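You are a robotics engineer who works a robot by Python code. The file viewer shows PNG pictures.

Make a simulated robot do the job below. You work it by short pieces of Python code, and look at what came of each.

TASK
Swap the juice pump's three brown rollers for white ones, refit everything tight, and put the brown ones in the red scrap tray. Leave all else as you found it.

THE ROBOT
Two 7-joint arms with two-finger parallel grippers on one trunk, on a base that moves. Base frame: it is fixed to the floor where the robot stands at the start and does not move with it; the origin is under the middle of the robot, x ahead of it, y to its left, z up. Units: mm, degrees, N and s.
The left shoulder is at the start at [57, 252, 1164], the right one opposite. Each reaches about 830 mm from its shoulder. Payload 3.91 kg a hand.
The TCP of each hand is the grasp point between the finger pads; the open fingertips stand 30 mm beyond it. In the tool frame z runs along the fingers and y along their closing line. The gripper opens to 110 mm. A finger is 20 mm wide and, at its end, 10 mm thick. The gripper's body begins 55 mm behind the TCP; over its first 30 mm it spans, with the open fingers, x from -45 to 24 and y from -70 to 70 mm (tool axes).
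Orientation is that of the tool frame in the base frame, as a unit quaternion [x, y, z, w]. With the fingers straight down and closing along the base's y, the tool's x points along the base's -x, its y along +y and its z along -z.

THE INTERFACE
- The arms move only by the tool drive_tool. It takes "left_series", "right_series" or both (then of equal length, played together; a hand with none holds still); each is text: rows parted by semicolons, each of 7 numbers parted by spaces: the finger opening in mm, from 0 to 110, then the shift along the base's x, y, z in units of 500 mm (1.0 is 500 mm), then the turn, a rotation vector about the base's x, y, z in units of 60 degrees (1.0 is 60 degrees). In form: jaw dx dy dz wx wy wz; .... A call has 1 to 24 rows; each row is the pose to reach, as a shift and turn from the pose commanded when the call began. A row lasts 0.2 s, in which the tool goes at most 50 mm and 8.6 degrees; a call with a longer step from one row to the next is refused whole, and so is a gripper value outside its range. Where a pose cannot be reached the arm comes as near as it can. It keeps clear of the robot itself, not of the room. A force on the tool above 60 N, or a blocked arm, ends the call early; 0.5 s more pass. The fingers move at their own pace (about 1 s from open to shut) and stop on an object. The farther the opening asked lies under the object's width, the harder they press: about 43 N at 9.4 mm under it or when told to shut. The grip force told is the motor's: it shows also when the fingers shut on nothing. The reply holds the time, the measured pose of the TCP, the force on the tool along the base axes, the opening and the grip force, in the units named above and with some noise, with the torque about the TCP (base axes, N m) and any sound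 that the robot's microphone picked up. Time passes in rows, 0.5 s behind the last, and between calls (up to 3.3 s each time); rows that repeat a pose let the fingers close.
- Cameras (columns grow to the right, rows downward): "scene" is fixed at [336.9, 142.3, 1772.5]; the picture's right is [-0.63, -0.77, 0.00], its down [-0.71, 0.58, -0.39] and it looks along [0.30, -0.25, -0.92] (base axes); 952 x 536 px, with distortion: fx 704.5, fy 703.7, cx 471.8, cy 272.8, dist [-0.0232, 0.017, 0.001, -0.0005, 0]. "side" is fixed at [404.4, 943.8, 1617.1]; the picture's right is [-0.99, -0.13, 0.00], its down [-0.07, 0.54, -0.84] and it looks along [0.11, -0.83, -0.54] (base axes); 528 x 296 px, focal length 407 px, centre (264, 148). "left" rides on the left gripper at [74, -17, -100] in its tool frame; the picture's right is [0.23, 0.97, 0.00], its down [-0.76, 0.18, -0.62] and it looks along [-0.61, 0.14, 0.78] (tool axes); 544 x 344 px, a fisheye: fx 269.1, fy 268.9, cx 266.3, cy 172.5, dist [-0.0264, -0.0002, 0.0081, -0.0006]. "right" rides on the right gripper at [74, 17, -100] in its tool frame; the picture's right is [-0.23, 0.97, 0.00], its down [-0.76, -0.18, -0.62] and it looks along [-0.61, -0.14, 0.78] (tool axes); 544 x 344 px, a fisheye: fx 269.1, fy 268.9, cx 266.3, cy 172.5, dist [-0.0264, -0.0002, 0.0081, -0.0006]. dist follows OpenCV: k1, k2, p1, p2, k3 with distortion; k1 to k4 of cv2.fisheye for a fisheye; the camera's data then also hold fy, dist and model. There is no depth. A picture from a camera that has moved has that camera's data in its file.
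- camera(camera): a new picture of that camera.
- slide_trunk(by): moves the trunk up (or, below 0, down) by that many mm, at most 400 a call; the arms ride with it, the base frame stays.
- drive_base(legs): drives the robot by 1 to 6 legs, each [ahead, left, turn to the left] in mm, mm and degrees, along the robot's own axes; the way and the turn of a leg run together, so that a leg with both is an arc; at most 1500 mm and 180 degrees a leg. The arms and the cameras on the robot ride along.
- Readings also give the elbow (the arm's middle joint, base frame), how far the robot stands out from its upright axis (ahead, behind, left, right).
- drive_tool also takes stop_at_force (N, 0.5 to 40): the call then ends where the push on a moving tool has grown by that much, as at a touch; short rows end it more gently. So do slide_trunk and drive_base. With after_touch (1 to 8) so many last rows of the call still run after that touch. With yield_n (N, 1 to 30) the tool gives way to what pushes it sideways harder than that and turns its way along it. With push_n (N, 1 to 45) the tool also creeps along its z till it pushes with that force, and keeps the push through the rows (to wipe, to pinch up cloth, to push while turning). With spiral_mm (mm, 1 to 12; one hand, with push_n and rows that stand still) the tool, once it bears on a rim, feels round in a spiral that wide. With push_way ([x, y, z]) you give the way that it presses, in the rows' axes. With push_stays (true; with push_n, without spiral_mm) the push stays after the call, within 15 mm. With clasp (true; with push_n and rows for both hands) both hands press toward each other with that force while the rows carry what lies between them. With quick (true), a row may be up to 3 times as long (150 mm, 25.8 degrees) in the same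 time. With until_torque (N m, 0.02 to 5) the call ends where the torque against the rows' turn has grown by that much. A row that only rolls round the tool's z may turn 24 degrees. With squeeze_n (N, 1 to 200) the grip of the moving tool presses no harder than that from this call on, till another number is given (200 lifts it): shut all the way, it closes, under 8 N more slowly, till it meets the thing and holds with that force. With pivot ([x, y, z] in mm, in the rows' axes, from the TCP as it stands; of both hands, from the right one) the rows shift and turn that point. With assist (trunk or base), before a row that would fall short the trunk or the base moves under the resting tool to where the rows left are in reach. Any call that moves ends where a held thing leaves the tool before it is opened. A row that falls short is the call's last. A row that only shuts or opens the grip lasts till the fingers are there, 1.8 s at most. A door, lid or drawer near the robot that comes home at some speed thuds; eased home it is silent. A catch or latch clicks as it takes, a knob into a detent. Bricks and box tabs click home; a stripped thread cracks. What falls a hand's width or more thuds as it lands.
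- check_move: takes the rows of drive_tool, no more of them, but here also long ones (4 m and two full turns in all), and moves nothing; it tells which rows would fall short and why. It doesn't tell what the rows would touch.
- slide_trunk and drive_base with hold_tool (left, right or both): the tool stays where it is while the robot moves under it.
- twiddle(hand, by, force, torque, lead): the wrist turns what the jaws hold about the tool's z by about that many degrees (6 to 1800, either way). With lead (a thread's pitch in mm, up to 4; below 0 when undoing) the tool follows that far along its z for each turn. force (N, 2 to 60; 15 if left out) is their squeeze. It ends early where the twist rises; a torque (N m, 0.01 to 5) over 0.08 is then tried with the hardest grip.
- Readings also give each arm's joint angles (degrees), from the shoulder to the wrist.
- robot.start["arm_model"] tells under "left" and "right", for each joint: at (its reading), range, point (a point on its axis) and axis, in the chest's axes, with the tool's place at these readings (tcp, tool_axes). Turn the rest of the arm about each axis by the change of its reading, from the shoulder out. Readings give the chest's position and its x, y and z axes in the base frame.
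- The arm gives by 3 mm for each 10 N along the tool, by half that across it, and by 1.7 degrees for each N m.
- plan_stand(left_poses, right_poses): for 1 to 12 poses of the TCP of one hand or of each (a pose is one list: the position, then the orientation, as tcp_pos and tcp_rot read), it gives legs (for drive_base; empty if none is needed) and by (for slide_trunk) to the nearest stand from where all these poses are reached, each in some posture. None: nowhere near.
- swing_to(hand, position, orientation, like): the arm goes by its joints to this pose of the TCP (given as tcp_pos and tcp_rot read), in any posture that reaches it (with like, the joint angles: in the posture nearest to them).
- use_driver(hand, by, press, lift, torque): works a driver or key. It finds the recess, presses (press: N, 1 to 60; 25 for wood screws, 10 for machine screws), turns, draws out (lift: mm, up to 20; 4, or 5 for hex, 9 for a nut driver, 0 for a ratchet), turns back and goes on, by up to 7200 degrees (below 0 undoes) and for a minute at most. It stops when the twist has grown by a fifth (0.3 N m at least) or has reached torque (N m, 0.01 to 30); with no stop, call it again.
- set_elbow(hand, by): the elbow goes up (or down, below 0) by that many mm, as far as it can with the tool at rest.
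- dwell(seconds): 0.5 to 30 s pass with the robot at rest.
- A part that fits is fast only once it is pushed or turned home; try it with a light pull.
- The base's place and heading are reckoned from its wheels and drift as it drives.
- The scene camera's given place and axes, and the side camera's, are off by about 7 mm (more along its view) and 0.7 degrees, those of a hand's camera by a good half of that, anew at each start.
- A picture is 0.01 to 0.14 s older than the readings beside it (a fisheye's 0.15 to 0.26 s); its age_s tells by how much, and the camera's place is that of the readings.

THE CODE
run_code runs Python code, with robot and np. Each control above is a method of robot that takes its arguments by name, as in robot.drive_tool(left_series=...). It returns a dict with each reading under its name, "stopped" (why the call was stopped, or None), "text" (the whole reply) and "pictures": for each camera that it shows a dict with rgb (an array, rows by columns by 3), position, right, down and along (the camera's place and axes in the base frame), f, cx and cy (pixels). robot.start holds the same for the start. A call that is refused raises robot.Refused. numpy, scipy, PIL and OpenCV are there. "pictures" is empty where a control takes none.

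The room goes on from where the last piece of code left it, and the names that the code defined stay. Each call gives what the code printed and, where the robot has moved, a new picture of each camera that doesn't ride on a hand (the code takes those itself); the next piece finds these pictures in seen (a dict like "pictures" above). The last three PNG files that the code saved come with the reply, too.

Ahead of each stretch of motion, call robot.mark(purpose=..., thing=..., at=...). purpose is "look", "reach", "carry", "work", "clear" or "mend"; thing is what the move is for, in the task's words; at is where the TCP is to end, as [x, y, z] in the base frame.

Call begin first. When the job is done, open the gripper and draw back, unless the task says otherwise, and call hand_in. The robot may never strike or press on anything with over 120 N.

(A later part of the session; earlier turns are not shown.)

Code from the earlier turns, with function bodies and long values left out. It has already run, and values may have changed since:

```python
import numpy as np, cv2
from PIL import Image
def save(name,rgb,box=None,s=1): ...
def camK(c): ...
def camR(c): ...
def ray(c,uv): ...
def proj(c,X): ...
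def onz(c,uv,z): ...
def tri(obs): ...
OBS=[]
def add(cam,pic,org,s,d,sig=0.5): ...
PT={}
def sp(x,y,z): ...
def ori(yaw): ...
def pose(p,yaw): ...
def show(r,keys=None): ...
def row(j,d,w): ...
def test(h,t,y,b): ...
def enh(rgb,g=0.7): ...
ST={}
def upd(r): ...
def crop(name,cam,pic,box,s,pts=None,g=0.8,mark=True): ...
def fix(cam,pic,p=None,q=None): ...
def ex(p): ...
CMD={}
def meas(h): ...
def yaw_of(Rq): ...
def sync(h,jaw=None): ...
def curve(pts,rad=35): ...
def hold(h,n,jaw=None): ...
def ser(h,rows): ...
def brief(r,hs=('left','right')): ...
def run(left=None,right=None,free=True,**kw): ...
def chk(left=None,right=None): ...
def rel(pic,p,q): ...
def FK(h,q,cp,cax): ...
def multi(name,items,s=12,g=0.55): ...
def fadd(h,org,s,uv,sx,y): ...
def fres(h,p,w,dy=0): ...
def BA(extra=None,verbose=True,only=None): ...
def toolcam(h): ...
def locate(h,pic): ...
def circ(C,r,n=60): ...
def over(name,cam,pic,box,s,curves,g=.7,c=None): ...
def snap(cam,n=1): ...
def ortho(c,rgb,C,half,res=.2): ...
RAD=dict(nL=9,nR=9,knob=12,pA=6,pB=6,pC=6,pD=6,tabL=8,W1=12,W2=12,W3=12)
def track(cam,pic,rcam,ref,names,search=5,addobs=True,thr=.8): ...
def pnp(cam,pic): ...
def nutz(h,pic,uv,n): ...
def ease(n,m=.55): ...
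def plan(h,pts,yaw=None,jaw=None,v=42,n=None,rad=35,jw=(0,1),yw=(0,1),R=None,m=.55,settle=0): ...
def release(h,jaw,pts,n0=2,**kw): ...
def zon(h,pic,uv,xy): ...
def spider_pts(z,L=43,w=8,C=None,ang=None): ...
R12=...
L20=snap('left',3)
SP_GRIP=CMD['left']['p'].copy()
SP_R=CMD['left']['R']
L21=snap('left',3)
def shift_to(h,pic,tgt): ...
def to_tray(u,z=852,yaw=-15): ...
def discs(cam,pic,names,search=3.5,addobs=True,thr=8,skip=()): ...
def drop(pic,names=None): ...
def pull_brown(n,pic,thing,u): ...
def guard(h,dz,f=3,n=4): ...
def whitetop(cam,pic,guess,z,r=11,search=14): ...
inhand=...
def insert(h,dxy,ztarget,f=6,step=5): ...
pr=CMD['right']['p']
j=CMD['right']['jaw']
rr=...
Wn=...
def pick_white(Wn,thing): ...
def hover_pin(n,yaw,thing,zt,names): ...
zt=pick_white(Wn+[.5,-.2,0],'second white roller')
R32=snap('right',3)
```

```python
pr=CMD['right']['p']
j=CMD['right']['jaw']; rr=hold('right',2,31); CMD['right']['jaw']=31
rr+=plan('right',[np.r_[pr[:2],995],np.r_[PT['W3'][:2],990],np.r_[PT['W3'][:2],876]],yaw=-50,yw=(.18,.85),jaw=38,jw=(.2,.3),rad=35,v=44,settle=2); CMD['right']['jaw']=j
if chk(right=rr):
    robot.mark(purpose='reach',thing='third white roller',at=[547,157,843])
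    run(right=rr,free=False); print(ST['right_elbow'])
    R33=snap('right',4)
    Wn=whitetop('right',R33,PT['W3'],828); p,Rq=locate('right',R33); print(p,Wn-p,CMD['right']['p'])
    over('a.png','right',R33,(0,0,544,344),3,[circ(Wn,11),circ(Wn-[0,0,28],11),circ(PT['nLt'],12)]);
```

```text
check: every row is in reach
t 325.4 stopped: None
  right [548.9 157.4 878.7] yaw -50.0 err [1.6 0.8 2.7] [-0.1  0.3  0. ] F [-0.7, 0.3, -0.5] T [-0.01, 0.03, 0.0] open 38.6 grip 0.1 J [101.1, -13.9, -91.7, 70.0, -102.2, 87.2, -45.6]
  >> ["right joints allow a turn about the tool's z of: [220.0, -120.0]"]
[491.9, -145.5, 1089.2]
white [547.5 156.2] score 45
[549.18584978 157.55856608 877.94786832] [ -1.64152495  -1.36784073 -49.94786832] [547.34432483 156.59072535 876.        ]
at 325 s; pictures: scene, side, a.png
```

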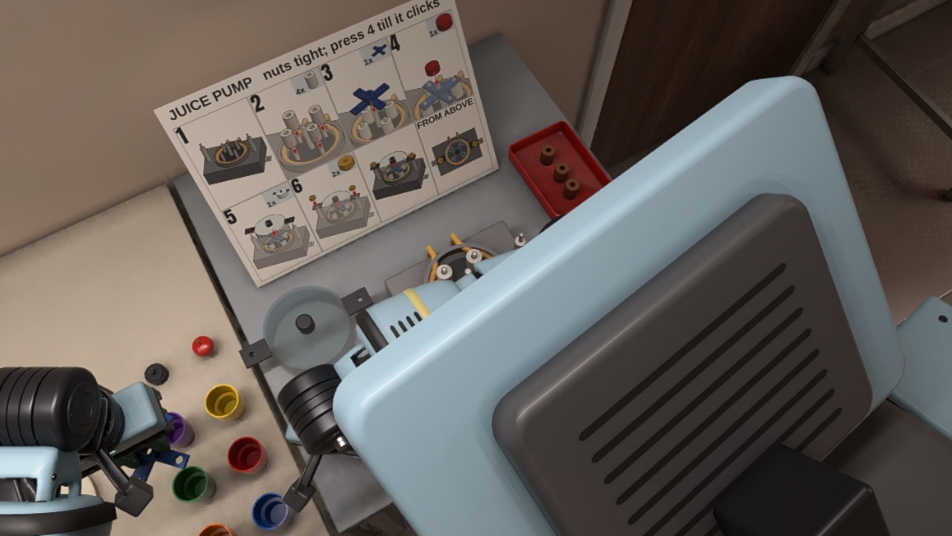

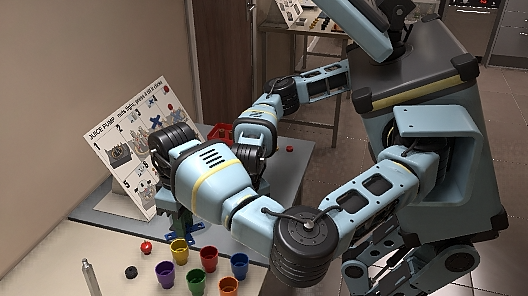

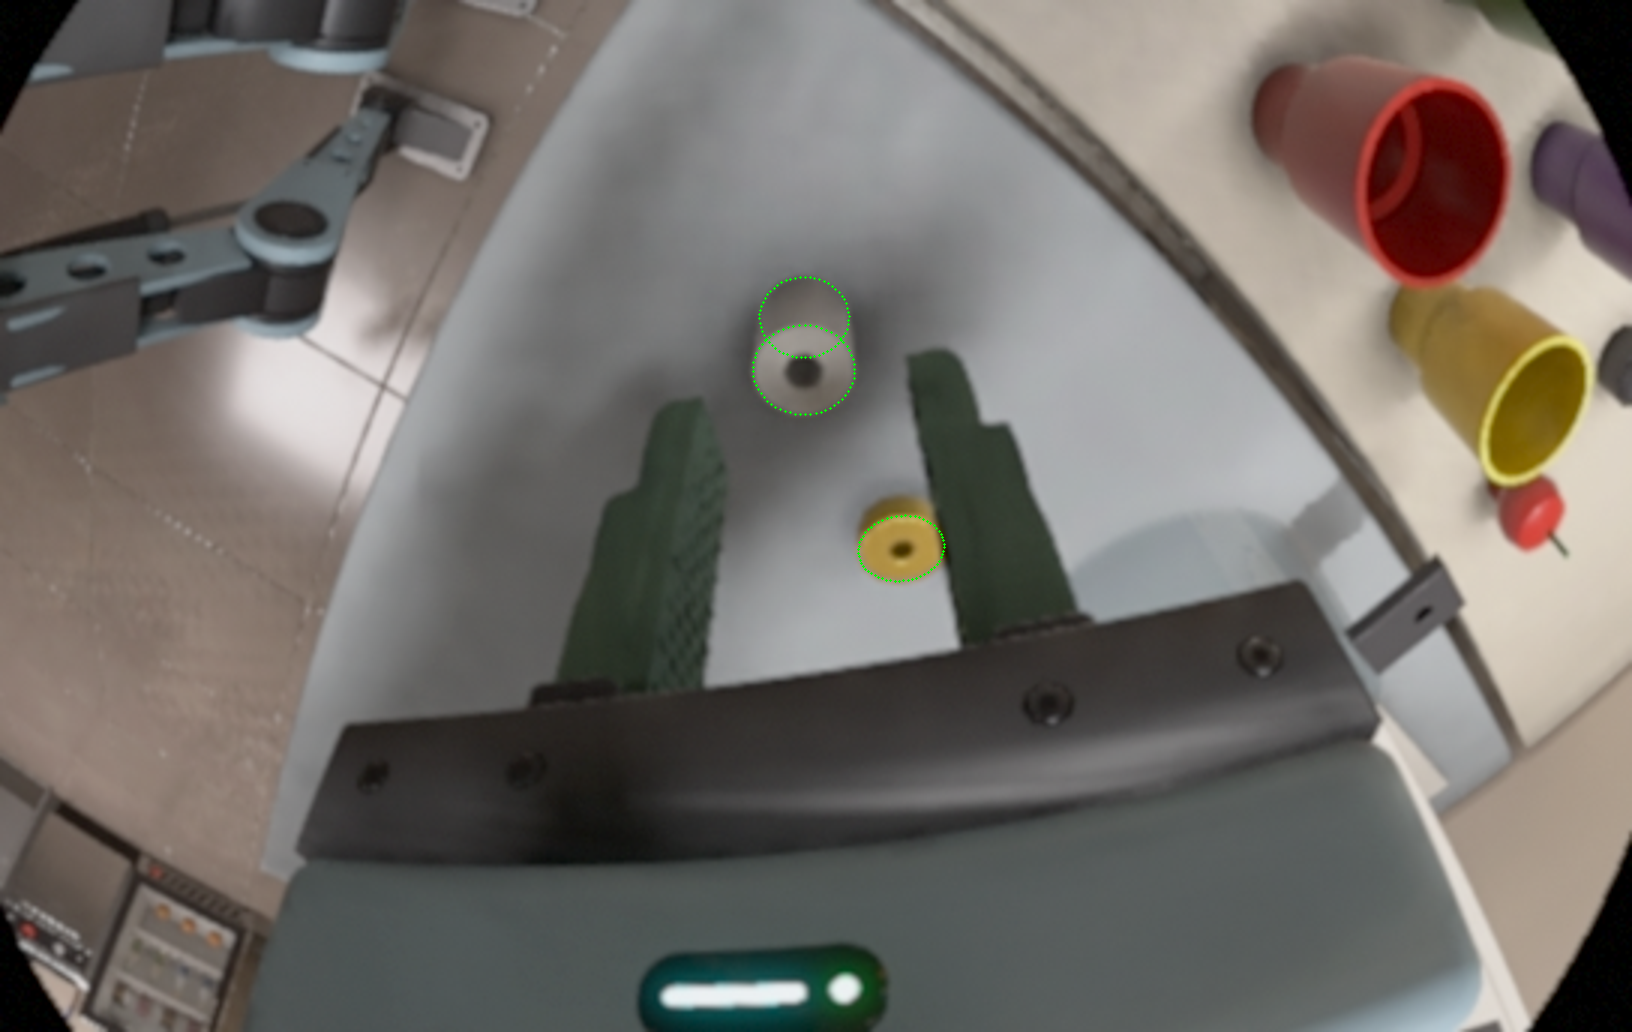

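```python
zt=pick_white(Wn+[-.3,0,0],'third white roller'); print(zt)
R34,ih=hover_pin('pD',-55,'third white roller',16,['pA','pC','sL'])
```

```text
t 326.9 stopped: None
  right [547.2 156.5 844.3] yaw -50.0 err [-0.   0.3  1. ] [-0.1  0.3  0. ] F [0.3, 0.4, -0.1] T [-0.05, 0.04, -0.03] open 32.6 grip 0.1 J [98.1, -14.1, -94.3, 68.1, -104.2, 84.2, -46.4]
  >> ["right joints allow a turn about the tool's z of: [230.0, -120.0]"]
white [547.4 157.2] score 21
tool frame [ 0.5  0.7 15.5]
t 327.9 stopped: None
  right [547.2 156.5 844.1] yaw -50.0 err [-0.   0.3  0.8] [-0.1  0.3  0. ] F [-0.3, -0.1, -0.5] T [-0.02, 0.0, -0.02] open 21.4 grip 22.9 J [98.0, -14.2, -94.3, 68.1, -104.2, 84.1, -46.4]
  >> ["right joints allow a turn about the tool's z of: [230.0, -120.0]"]
16.100000000000023
check: every row is in reach
t 331.0 stopped: None
  right [606.1 -72.4 949.5] yaw -54.9 err [ 0.8 -1.9  0.5] [0.1 0.4 0.1] F [-0.5, -0.1, 0.2] T [0.01, 0.0, 0.01] open 21.4 grip 23.1 J [105.9, 23.5, -83.4, 98.8, -96.6, 94.5, -50.5]
  >> ["right joints allow a turn about the tool's z of: [220.0, -120.0]"]
discs {'pA': ([3.6, 3.6], 41, np.False_), 'pC': ([-1.0, 0.4], 2, False), 'sL': ([0.2, -1.2], 63, np.True_)}
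in hand [-0.2 -0.4] 49
pnp n=1 tool [606.1 -70.8 949.6] yaw -54.95 [-0.0085 -0.0005 -1.    ] rms 0.08 reading [606.1 -72.4 949.5]
bottom [605.5 -71.3 905.6] pin [605.3 -70.5 897.1] cmd [605.34232811 -70.53767126 949.        ]
at 331 s; pictures: scene, side, a.png, b.png
```

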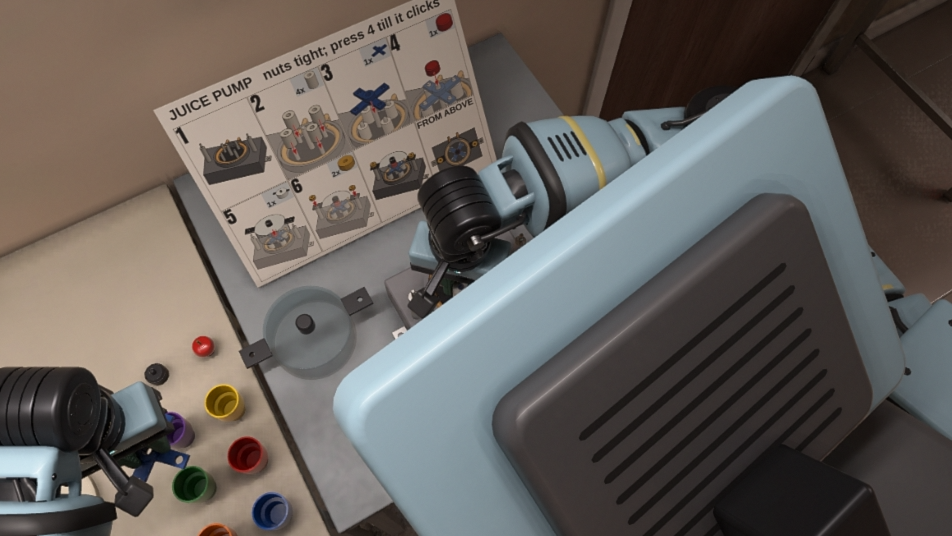

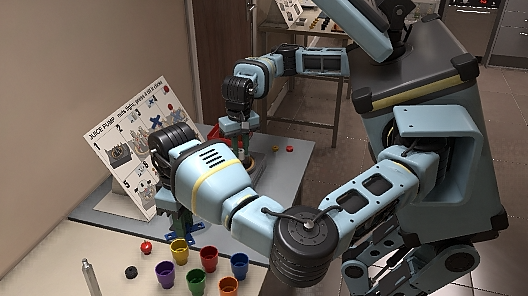

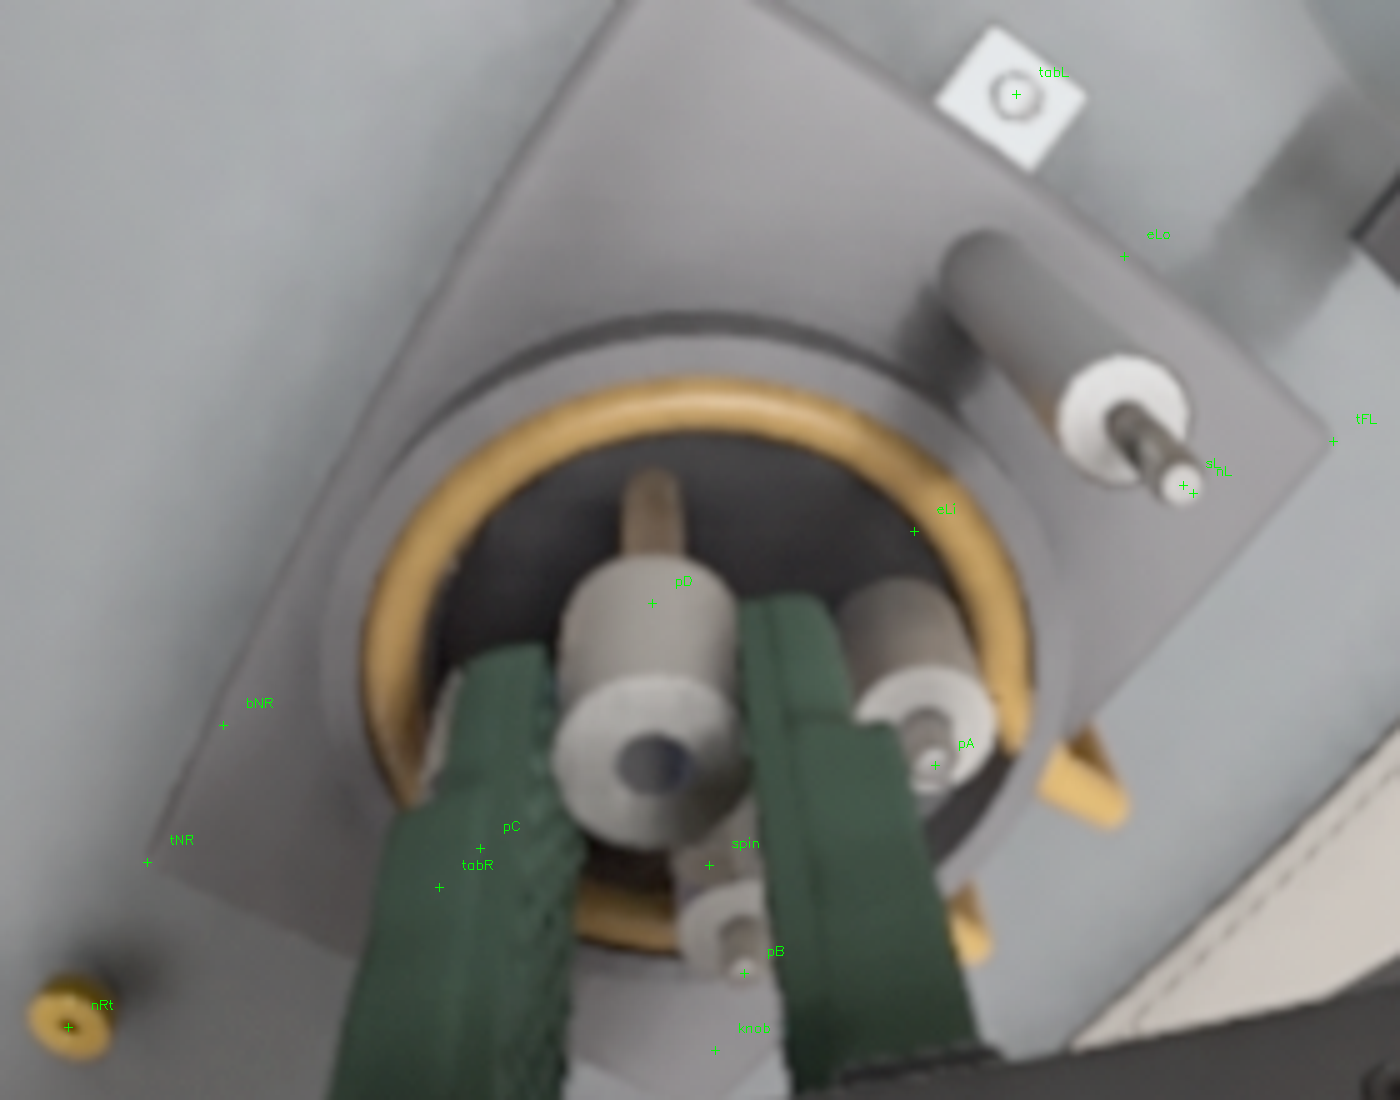

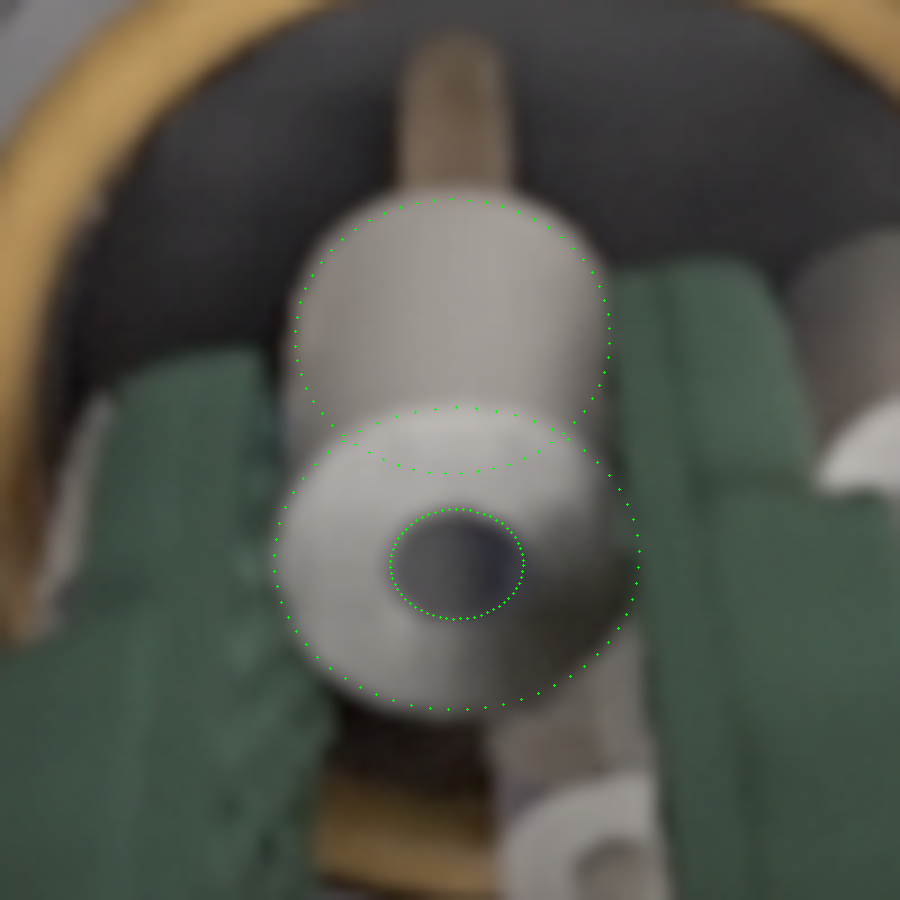

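```python
robot.mark(purpose='carry',thing='third white roller',at=[605,-70,904])
r=insert('right',[.3,0],899)
R35=snap('right',3)
crop('a.png','right',R35,(160,20,440,240),5,PT);
```

```text
t 333.8 stopped: stopped in row 10 (right hand): the force on the tool changed by as much as was asked; the commanded pose now lies on the row's line, as far along as the tool got
  right [605.6 -70.1 902. ] yaw -54.9 err [-0.   0.4  3. ] [-0.1  0.3  0.1] F [-0.7, 0.3, 0.7] T [-0.01, -0.01, -0.01] open 21.4 grip 23.1 J [101.8, 23.3, -86.1, 97.6, -101.0, 90.6, -51.3]
  >> ["right joints allow a turn about the tool's z of: [230.0, -120.0]", "stopped in row 10 (right hand): the force on the tool changed by as much as was asked; the commanded pose now lies on the row's line, as far along as the tool got"]
at 334 s; pictures: scene, side, a.png
```

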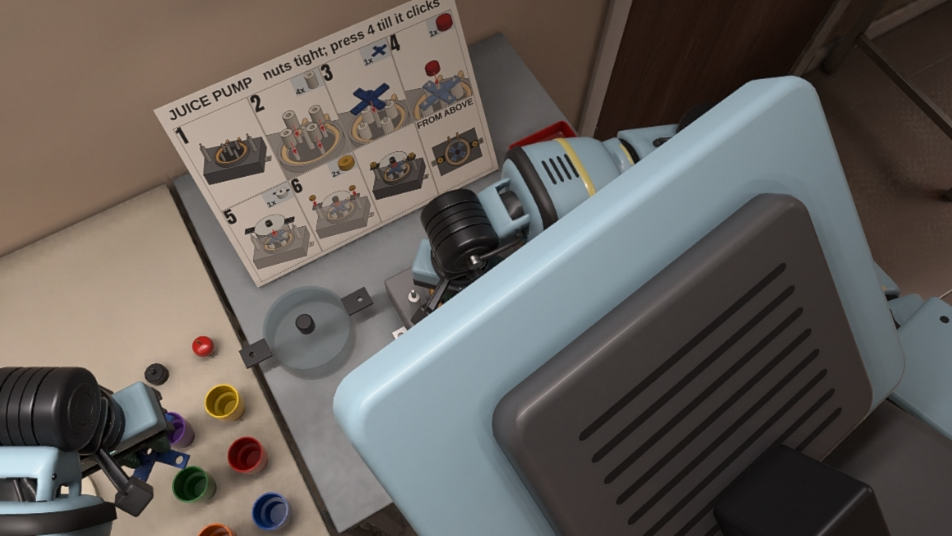

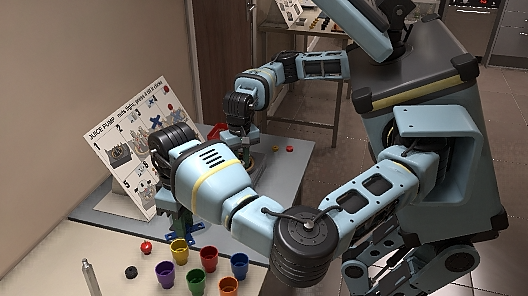

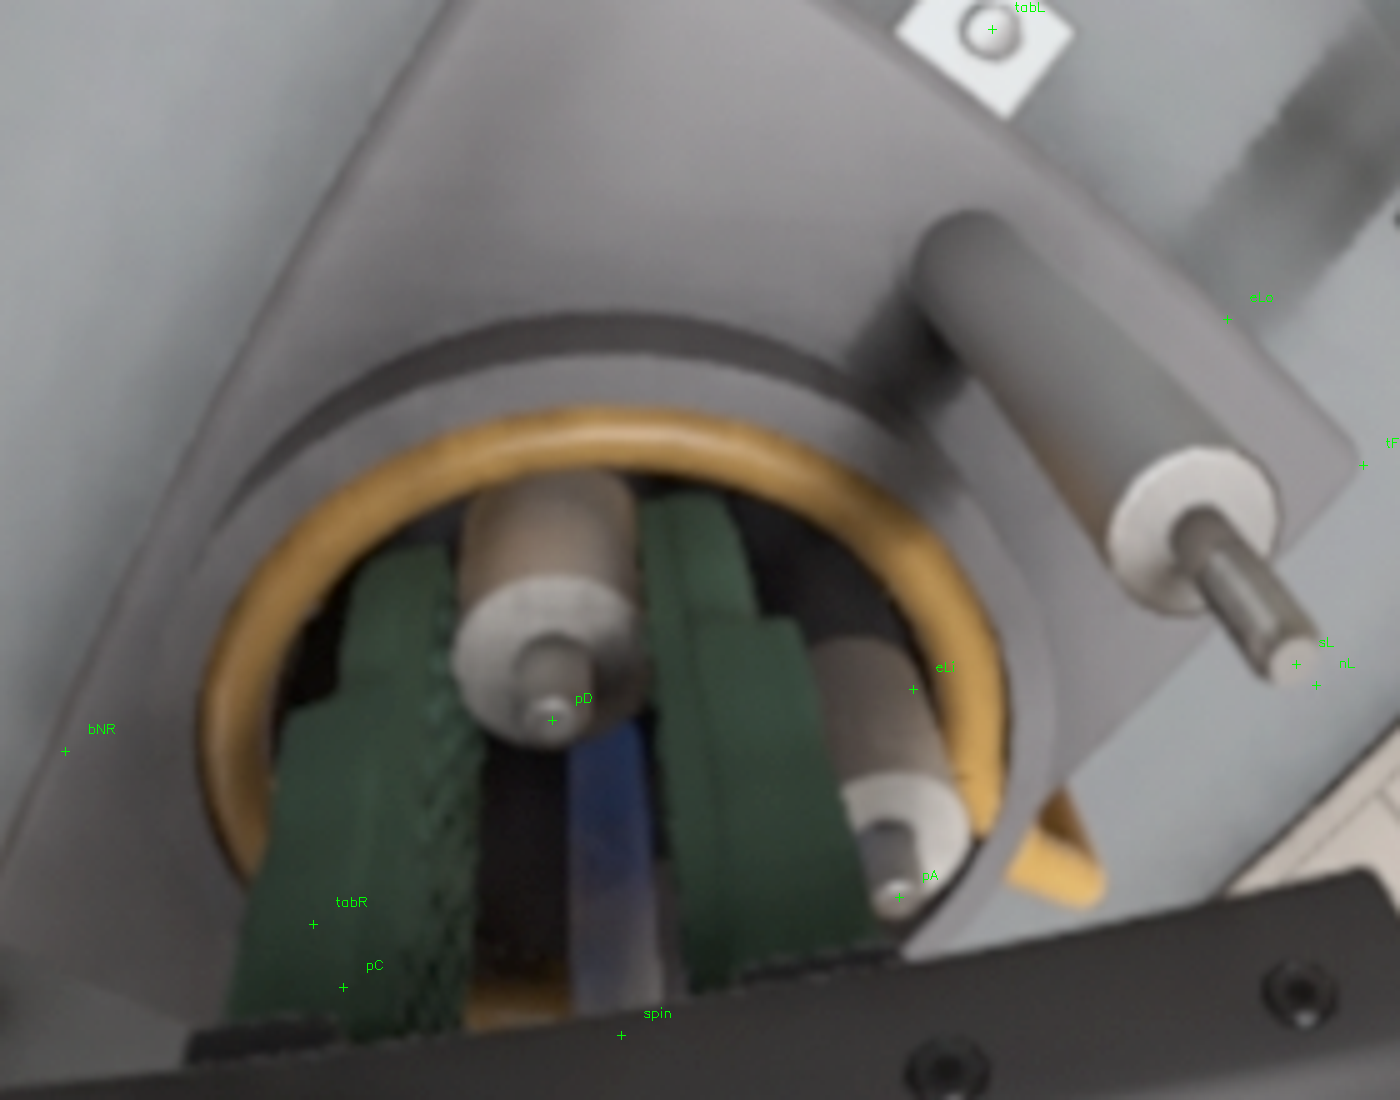

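```python
pr=CMD['right']['p']; CAPXY=np.array([468.5,-299.5])
j=CMD['right']['jaw']; rr=hold('right',2,31); CMD['right']['jaw']=31
rr+=plan('right',[np.r_[pr[:2],995],np.r_[CAPXY,980],np.r_[CAPXY,864]],jaw=38,jw=(.2,.3),rad=40,v=44); CMD['right']['jaw']=j
rl=hold('left',4)+plan('left',[np.r_[SP_GRIP[:2],1020],SP_GRIP+[0,0,31]],R=SP_R,n=15,rad=35,settle=2)
print(len(rr),len(rl),SP_GRIP)
if chk(left=rl,right=rr):
    robot.mark(purpose='carry',thing='blue cross over the rollers',at=[624,-98,926])
    run(left=rl,right=rr,free=False); print(ST['left_elbow'],ST['right_elbow'])
    L23=snap('left',4); R36=snap('right',4)
    a=crop('a.png','left',L21,(140,0,460,220),3,None);b=crop('a.png','left',L23,(140,0,460,220),3,None); Image.fromarray(np.hstack([a,b])).save('a.png')
    crop('b.png','left',L23,(60,0,460,230),4,PT)
    crop('c.png','right',R36,(100,0,460,240),4,PT)
```

```text
15 21 [625.85811585 -95.93513598 925.30613414]
check: every row is in reach
t 338.4 stopped: None
  left [627.7 -99.5 955.9] yaw -10.1 err [ 1.8 -3.6 -0.4] [-0.2 -0.2 -0.3] F [0.4, 0.6, 0.7] T [0.01, 0.01, -0.01] open 22.9 grip 29.3 J [106.7, -6.2, -82.7, 67.5, 79.9, -94.4, 62.6]
  right [ 469.3 -301.5  865.6] yaw -54.9 err [ 0.8 -2.   1.6] [0.1 0.4 0.1] F [-0.3, 0.6, 0.1] T [-0.02, -0.01, 0.01] open 37.7 grip 0.2 J [88.7, 70.8, -84.8, 133.0, -108.7, 82.1, -62.1]
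  >> ["left joints allow a turn about the tool's z of: [230.0, -110.0]", "right joints allow a turn about the tool's z of: [230.0, -110.0]"]
[509.4, 188.5, 1128.7] [307.9, -557.9, 1110.3]
at 338 s; pictures: scene, side, a.png, b.png, c.png
```

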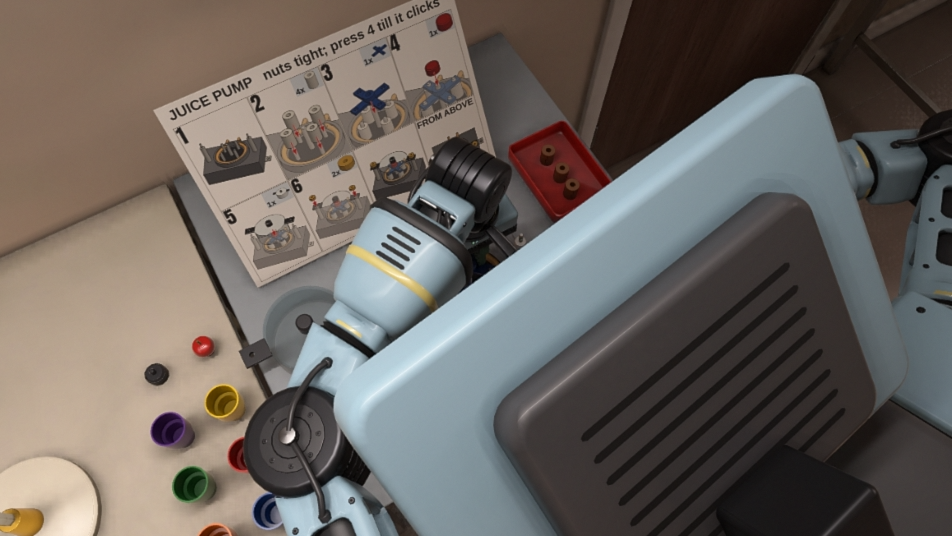

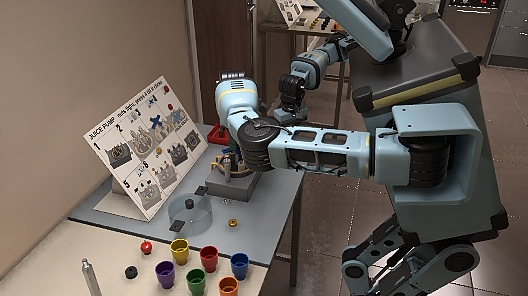

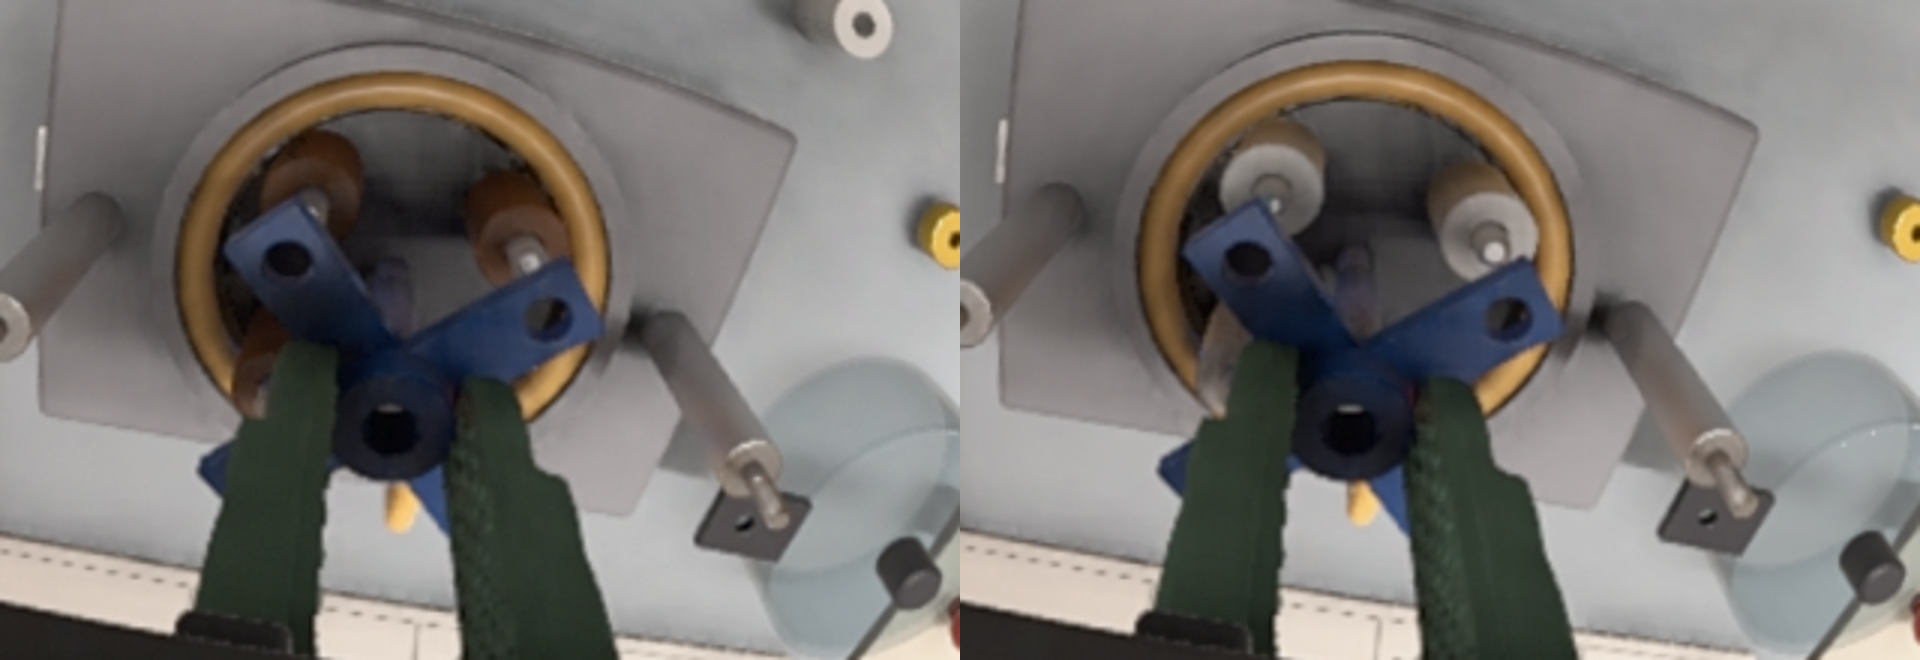

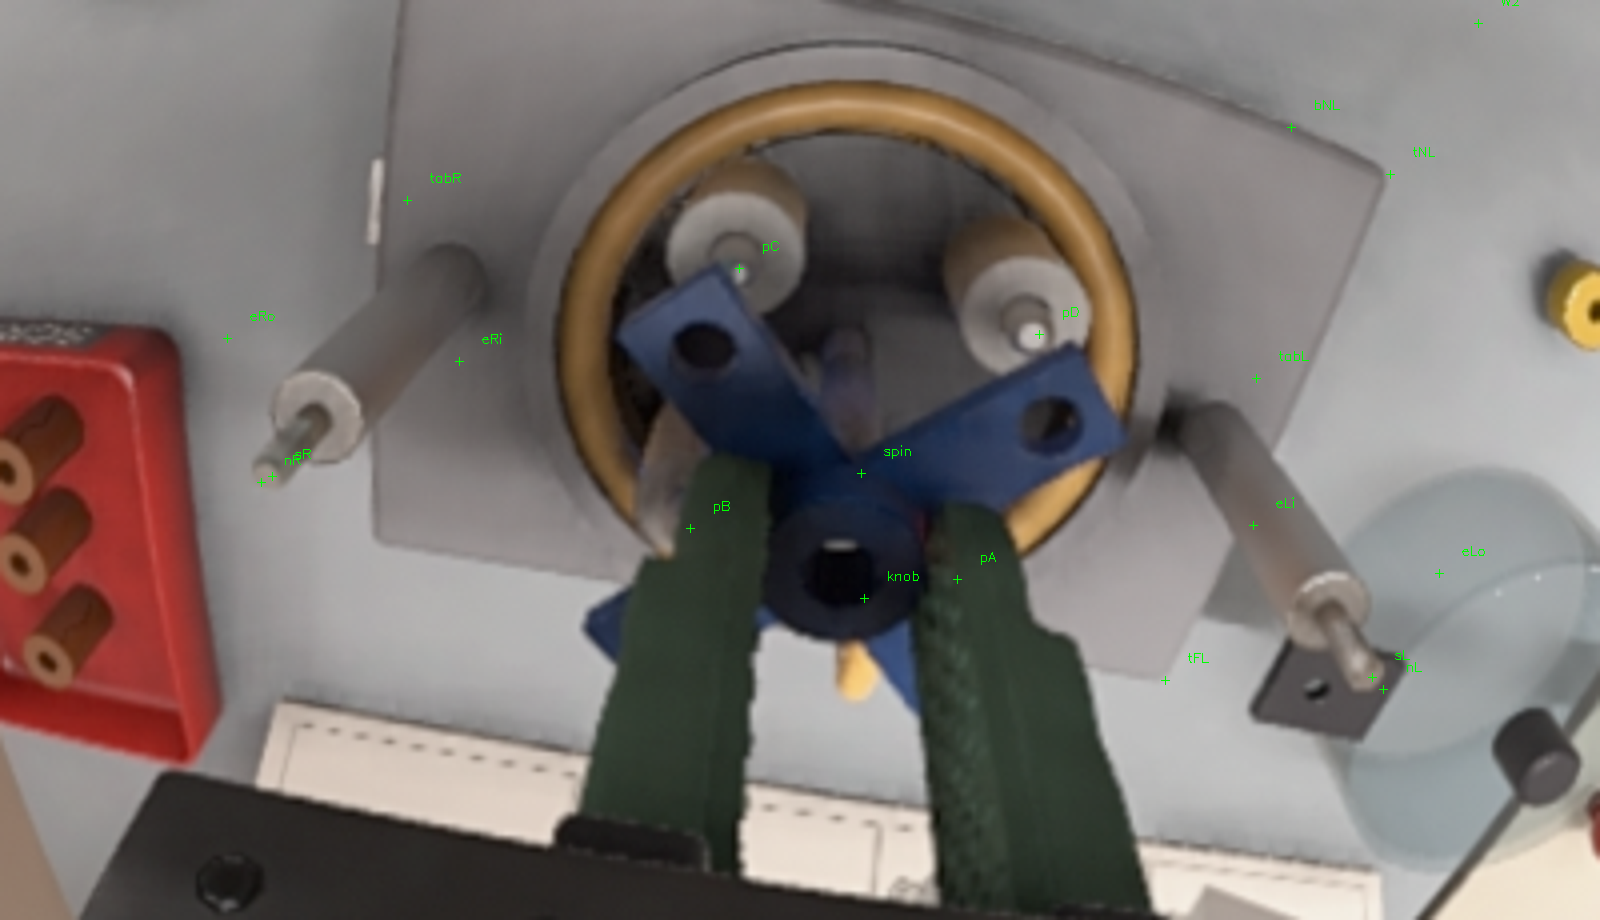

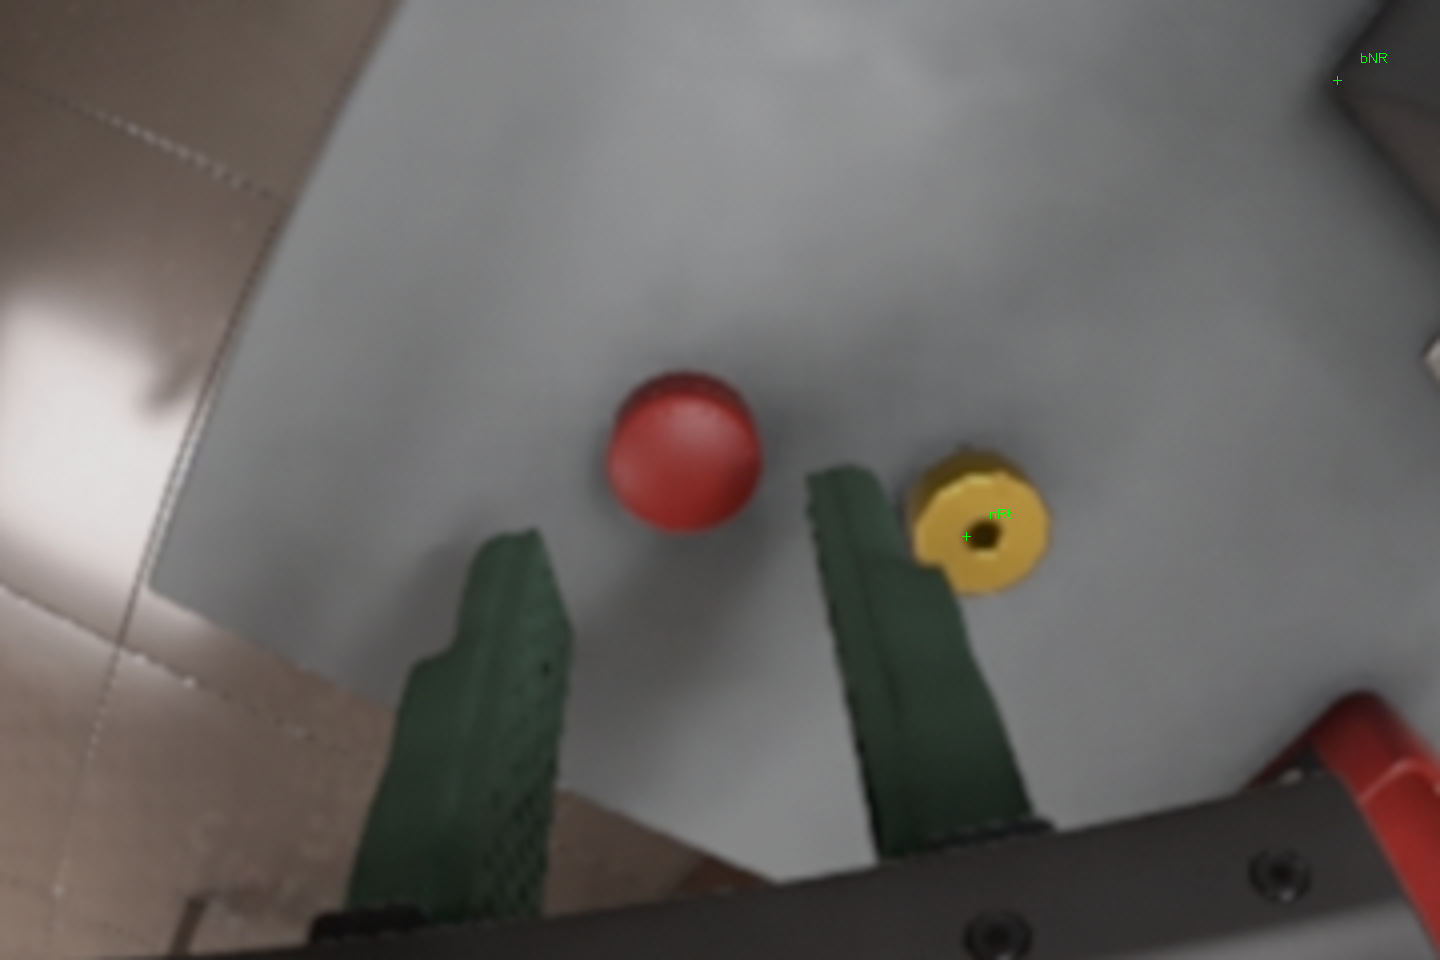

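```python
add('left',L23,(60,0),4,dict(pD=(1033,337),pC=(737,272),sL=(1366,676),sR=(266,476),tNL=(1386,178),nLt=(1595,313)),.5)
p23,_=pnp('left',L23)
add('left',L20,(160,20),4,dict(pC=(294,284),pD=(652,357),spin=(440,525)),.4); p20,R20_=pnp('left',L20)
print('offset',p23-p20)
```

```text
pnp n=6 tool [627.  -99.8 957.1] yaw -10.18 [ 0.0039 -0.0024 -1.    ] rms 0.49 reading [627.7 -99.5 955.9]
pnp n=3 tool [623.7 -97.2 926. ] yaw -10.15 [ 0.0063 -0.0021 -1.    ] rms 0.29 reading [624.2 -98.  926.1]
offset [ 3.3030935  -2.53014127 31.10198985]
at 338 s; pictures: none, as the robot has not moved
```

```python
pl=CMD['left']['p']
robot.mark(purpose='carry',thing='blue cross over the rollers',at=[624,-97,926])
run(left=plan('left',[pl+[-1.6,1.3,-3]],n=2,settle=2),free=False)
L24=snap('left',4)
RAD.update(sL=4,sR=4,nLt=12,tNL=8)
track('left',L24,'left',L23,['pD','pC','sL','sR','nLt','tNL']); p24,_=pnp('left',L24); print('offset',p24-p20)
```

```text
t 339.2 stopped: None
  left [625.3 -97.1 952.6] yaw -10.1 err [ 1.  -2.5 -0.7] [-0.2 -0.2 -0.3] F [0.4, 0.3, 0.0] T [0.01, 0.0, -0.02] open 22.9 grip 28.8 J [106.3, -5.6, -82.8, 68.5, 79.7, -94.3, 63.1]
  >> ["left joints allow a turn about the tool's z of: [230.0, -110.0]"]
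track {'pD': ([-1.0, -0.4], 0.89), 'pC': ([-2.8, 3.0], 0.53), 'sL': ([0.0, 0.0], 0.95), 'sR': ([-0.4, 0.0], 0.98), 'nLt': ([0.0, 0.0], 0.98), 'tNL': ([-0.2, 0.2], 0.99)}
pnp n=5 tool [625.6 -96.9 953. ] yaw -10.13 [ 0.0063 -0.0025 -1.    ] rms 0.38 reading [625.3 -97.1 952.6]
offset [ 1.90935283  0.34658994 26.97637808]
at 339 s; pictures: scene, side
```

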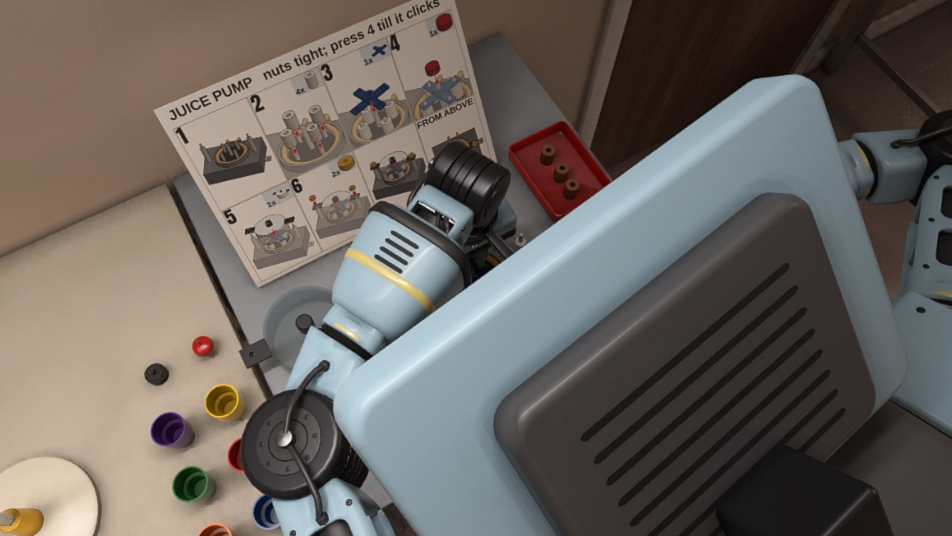

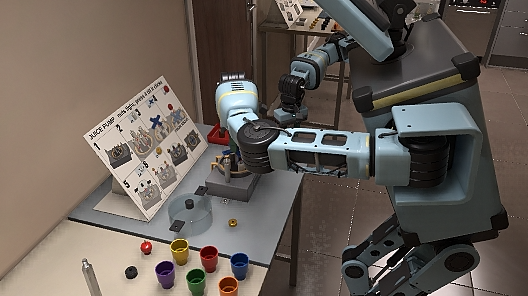

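```python
r=insert('left',[-1.0,-.4],921.5,f=6,step=4)
L25=snap('left',3)
a=crop('a.png','left',L20,(160,20,400,220),4,None);b=crop('a.png','left',L25,(160,20,400,220),4,None); Image.fromarray(np.hstack([a,b])).save('a.png')
```

```text
t 341.5 stopped: stopped in row 8 (left hand): the force on the tool changed by as much as was asked; the commanded pose now lies on the row's line, as far along as the tool got
  left [623.9 -96.9 927.1] yaw -10.1 err [ 0.6 -1.9  5.6] [-0.2 -0.2 -0.3] F [-0.3, -0.6, 1.2] T [-0.04, -0.01, 0.0] open 22.9 grip 29.7 J [105.1, -5.4, -85.3, 68.7, 79.3, -91.5, 63.4]
  >> ["left joints allow a turn about the tool's z of: [230.0, -110.0]", "stopped in row 8 (left hand): the force on the tool changed by as much as was asked; the commanded pose now lies on the row's line, as far along as the tool got"]
at 342 s; pictures: scene, side, a.png
```

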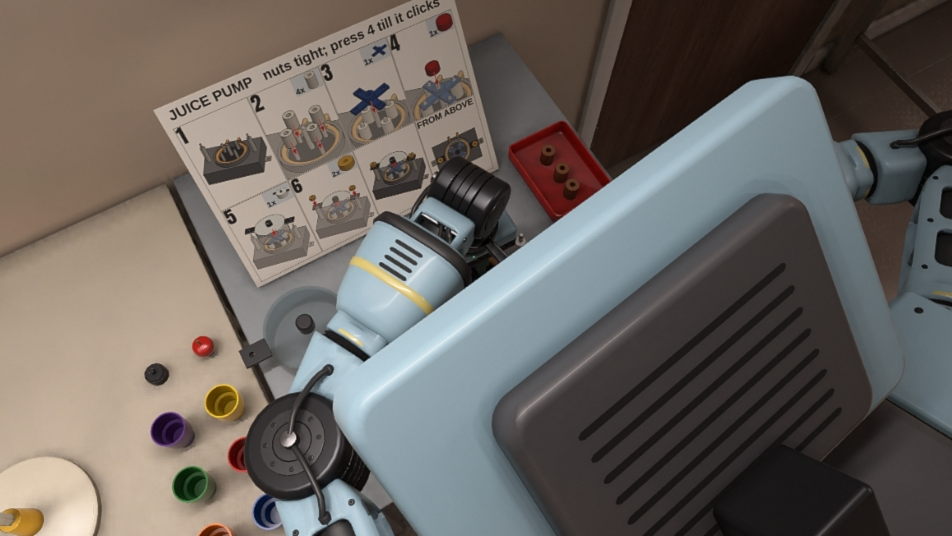

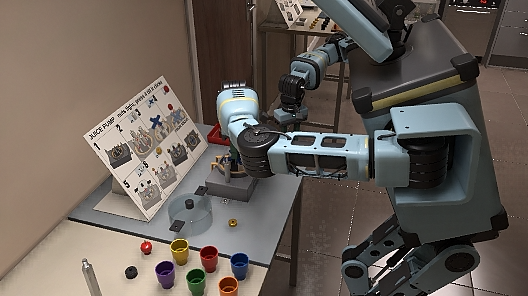

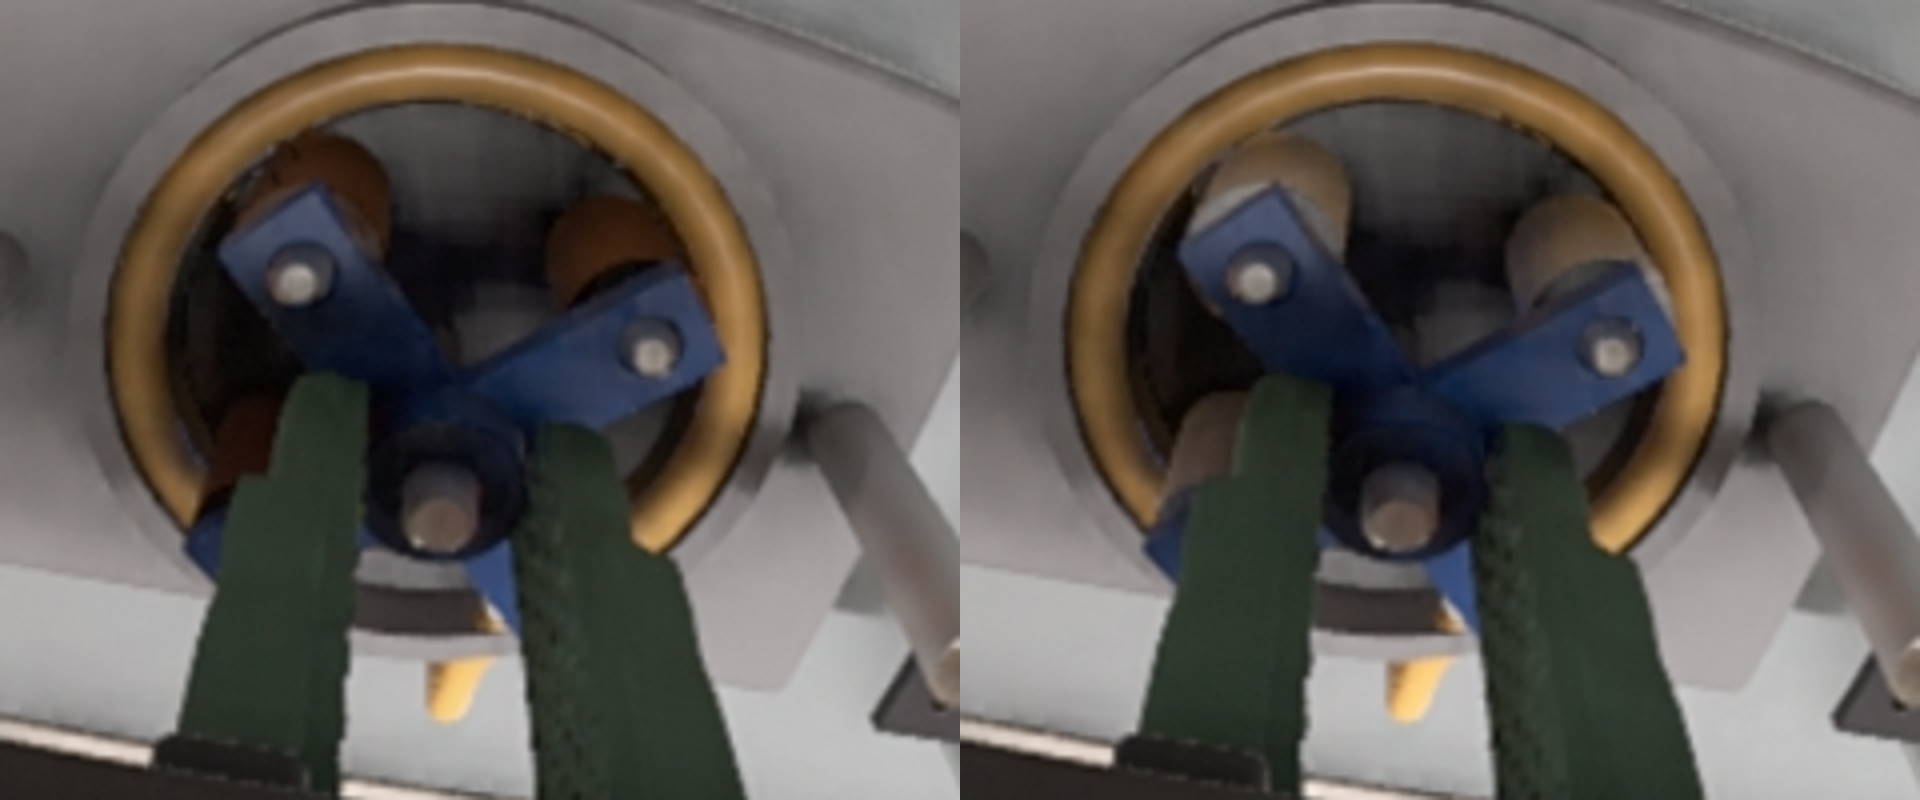

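```python
sync_off=meas('left')[0]-CMD['left']['p']; print(sync_off)
CMD['left']['p']=CMD['left']['p']+np.array([0.3,-2.0,0])   # frame offset seen at rest
R36=snap('right',3)
capw=onz(fix('right',R36),(100+685/4-.5,462/4-.5),812.5); p,Rq=locate('right',R36); print('cap',capw,p,CMD['right']['p'])
PT['nRt']=onz(fix('right',R36),(100+984/4-.5,535/4-.5),813); print(PT['nRt'])
tg=np.r_[capw[:2],831.5]
rr=hold('right',3)+plan('right',[np.r_[tg[:2],852],tg],jaw=35,n=5,rad=6)
pl=CMD['left']['p']; KN=np.array([722.,112.5])
j=CMD['left']['jaw']; rl=hold('left',2,33); CMD['left']['jaw']=33
rl+=plan('left',[np.r_[pl[:2],1000],np.r_[KN,1000],np.r_[KN,918]],yaw=-9.8,jaw=38,rad=35,v=44,settle=1); CMD['left']['jaw']=j
if chk(left=rl,right=rr):
    robot.mark(purpose='reach',thing='red cap of the pump',at=tg.round().tolist())
    run(left=rl,right=rr,free=False)
    R37=snap('right',4)
    a=crop('a.png','right',R12,(190,80,400,220),4,None);b=crop('a.png','right',R37,(190,80,400,220),4,None); Image.fromarray(np.hstack([a,b])).save('a.png')
```

```text
[ 0.64188415 -1.86486402  0.        ]
cap [ 468.07932226 -296.22006947  812.5       ] [ 469.48557457 -300.05755326  865.47261987] [ 468.5 -299.5  864. ]
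[ 520.8135749  -288.04607699  813.        ]
check: every row is in reach
t 345.4 stopped: None
  left [721.2 112.2 918.4] yaw -10.2 err [-0.8 -0.3  0.4] [ 0.   0.1 -0.4] F [0.2, -0.5, 0.3] T [0.01, 0.02, -0.01] open 37.9 grip 0.1 J [103.8, 19.0, -81.5, 70.4, 79.0, -91.2, 40.3]
  right [ 467.5 -296.1  834. ] yaw -54.9 err [-0.6  0.1  2.5] [0.1 0.4 0.1] F [-0.3, -0.4, -0.1] T [0.03, 0.0, 0.0] open 36.1 grip 0.0 J [85.4, 69.2, -86.5, 131.1, -113.2, 79.3, -61.3]
  >> ["left joints allow a turn about the tool's z of: [210.0, -130.0]", "right joints allow a turn about the tool's z of: [240.0, -110.0]"]
at 345 s; pictures: scene, side, a.png
```

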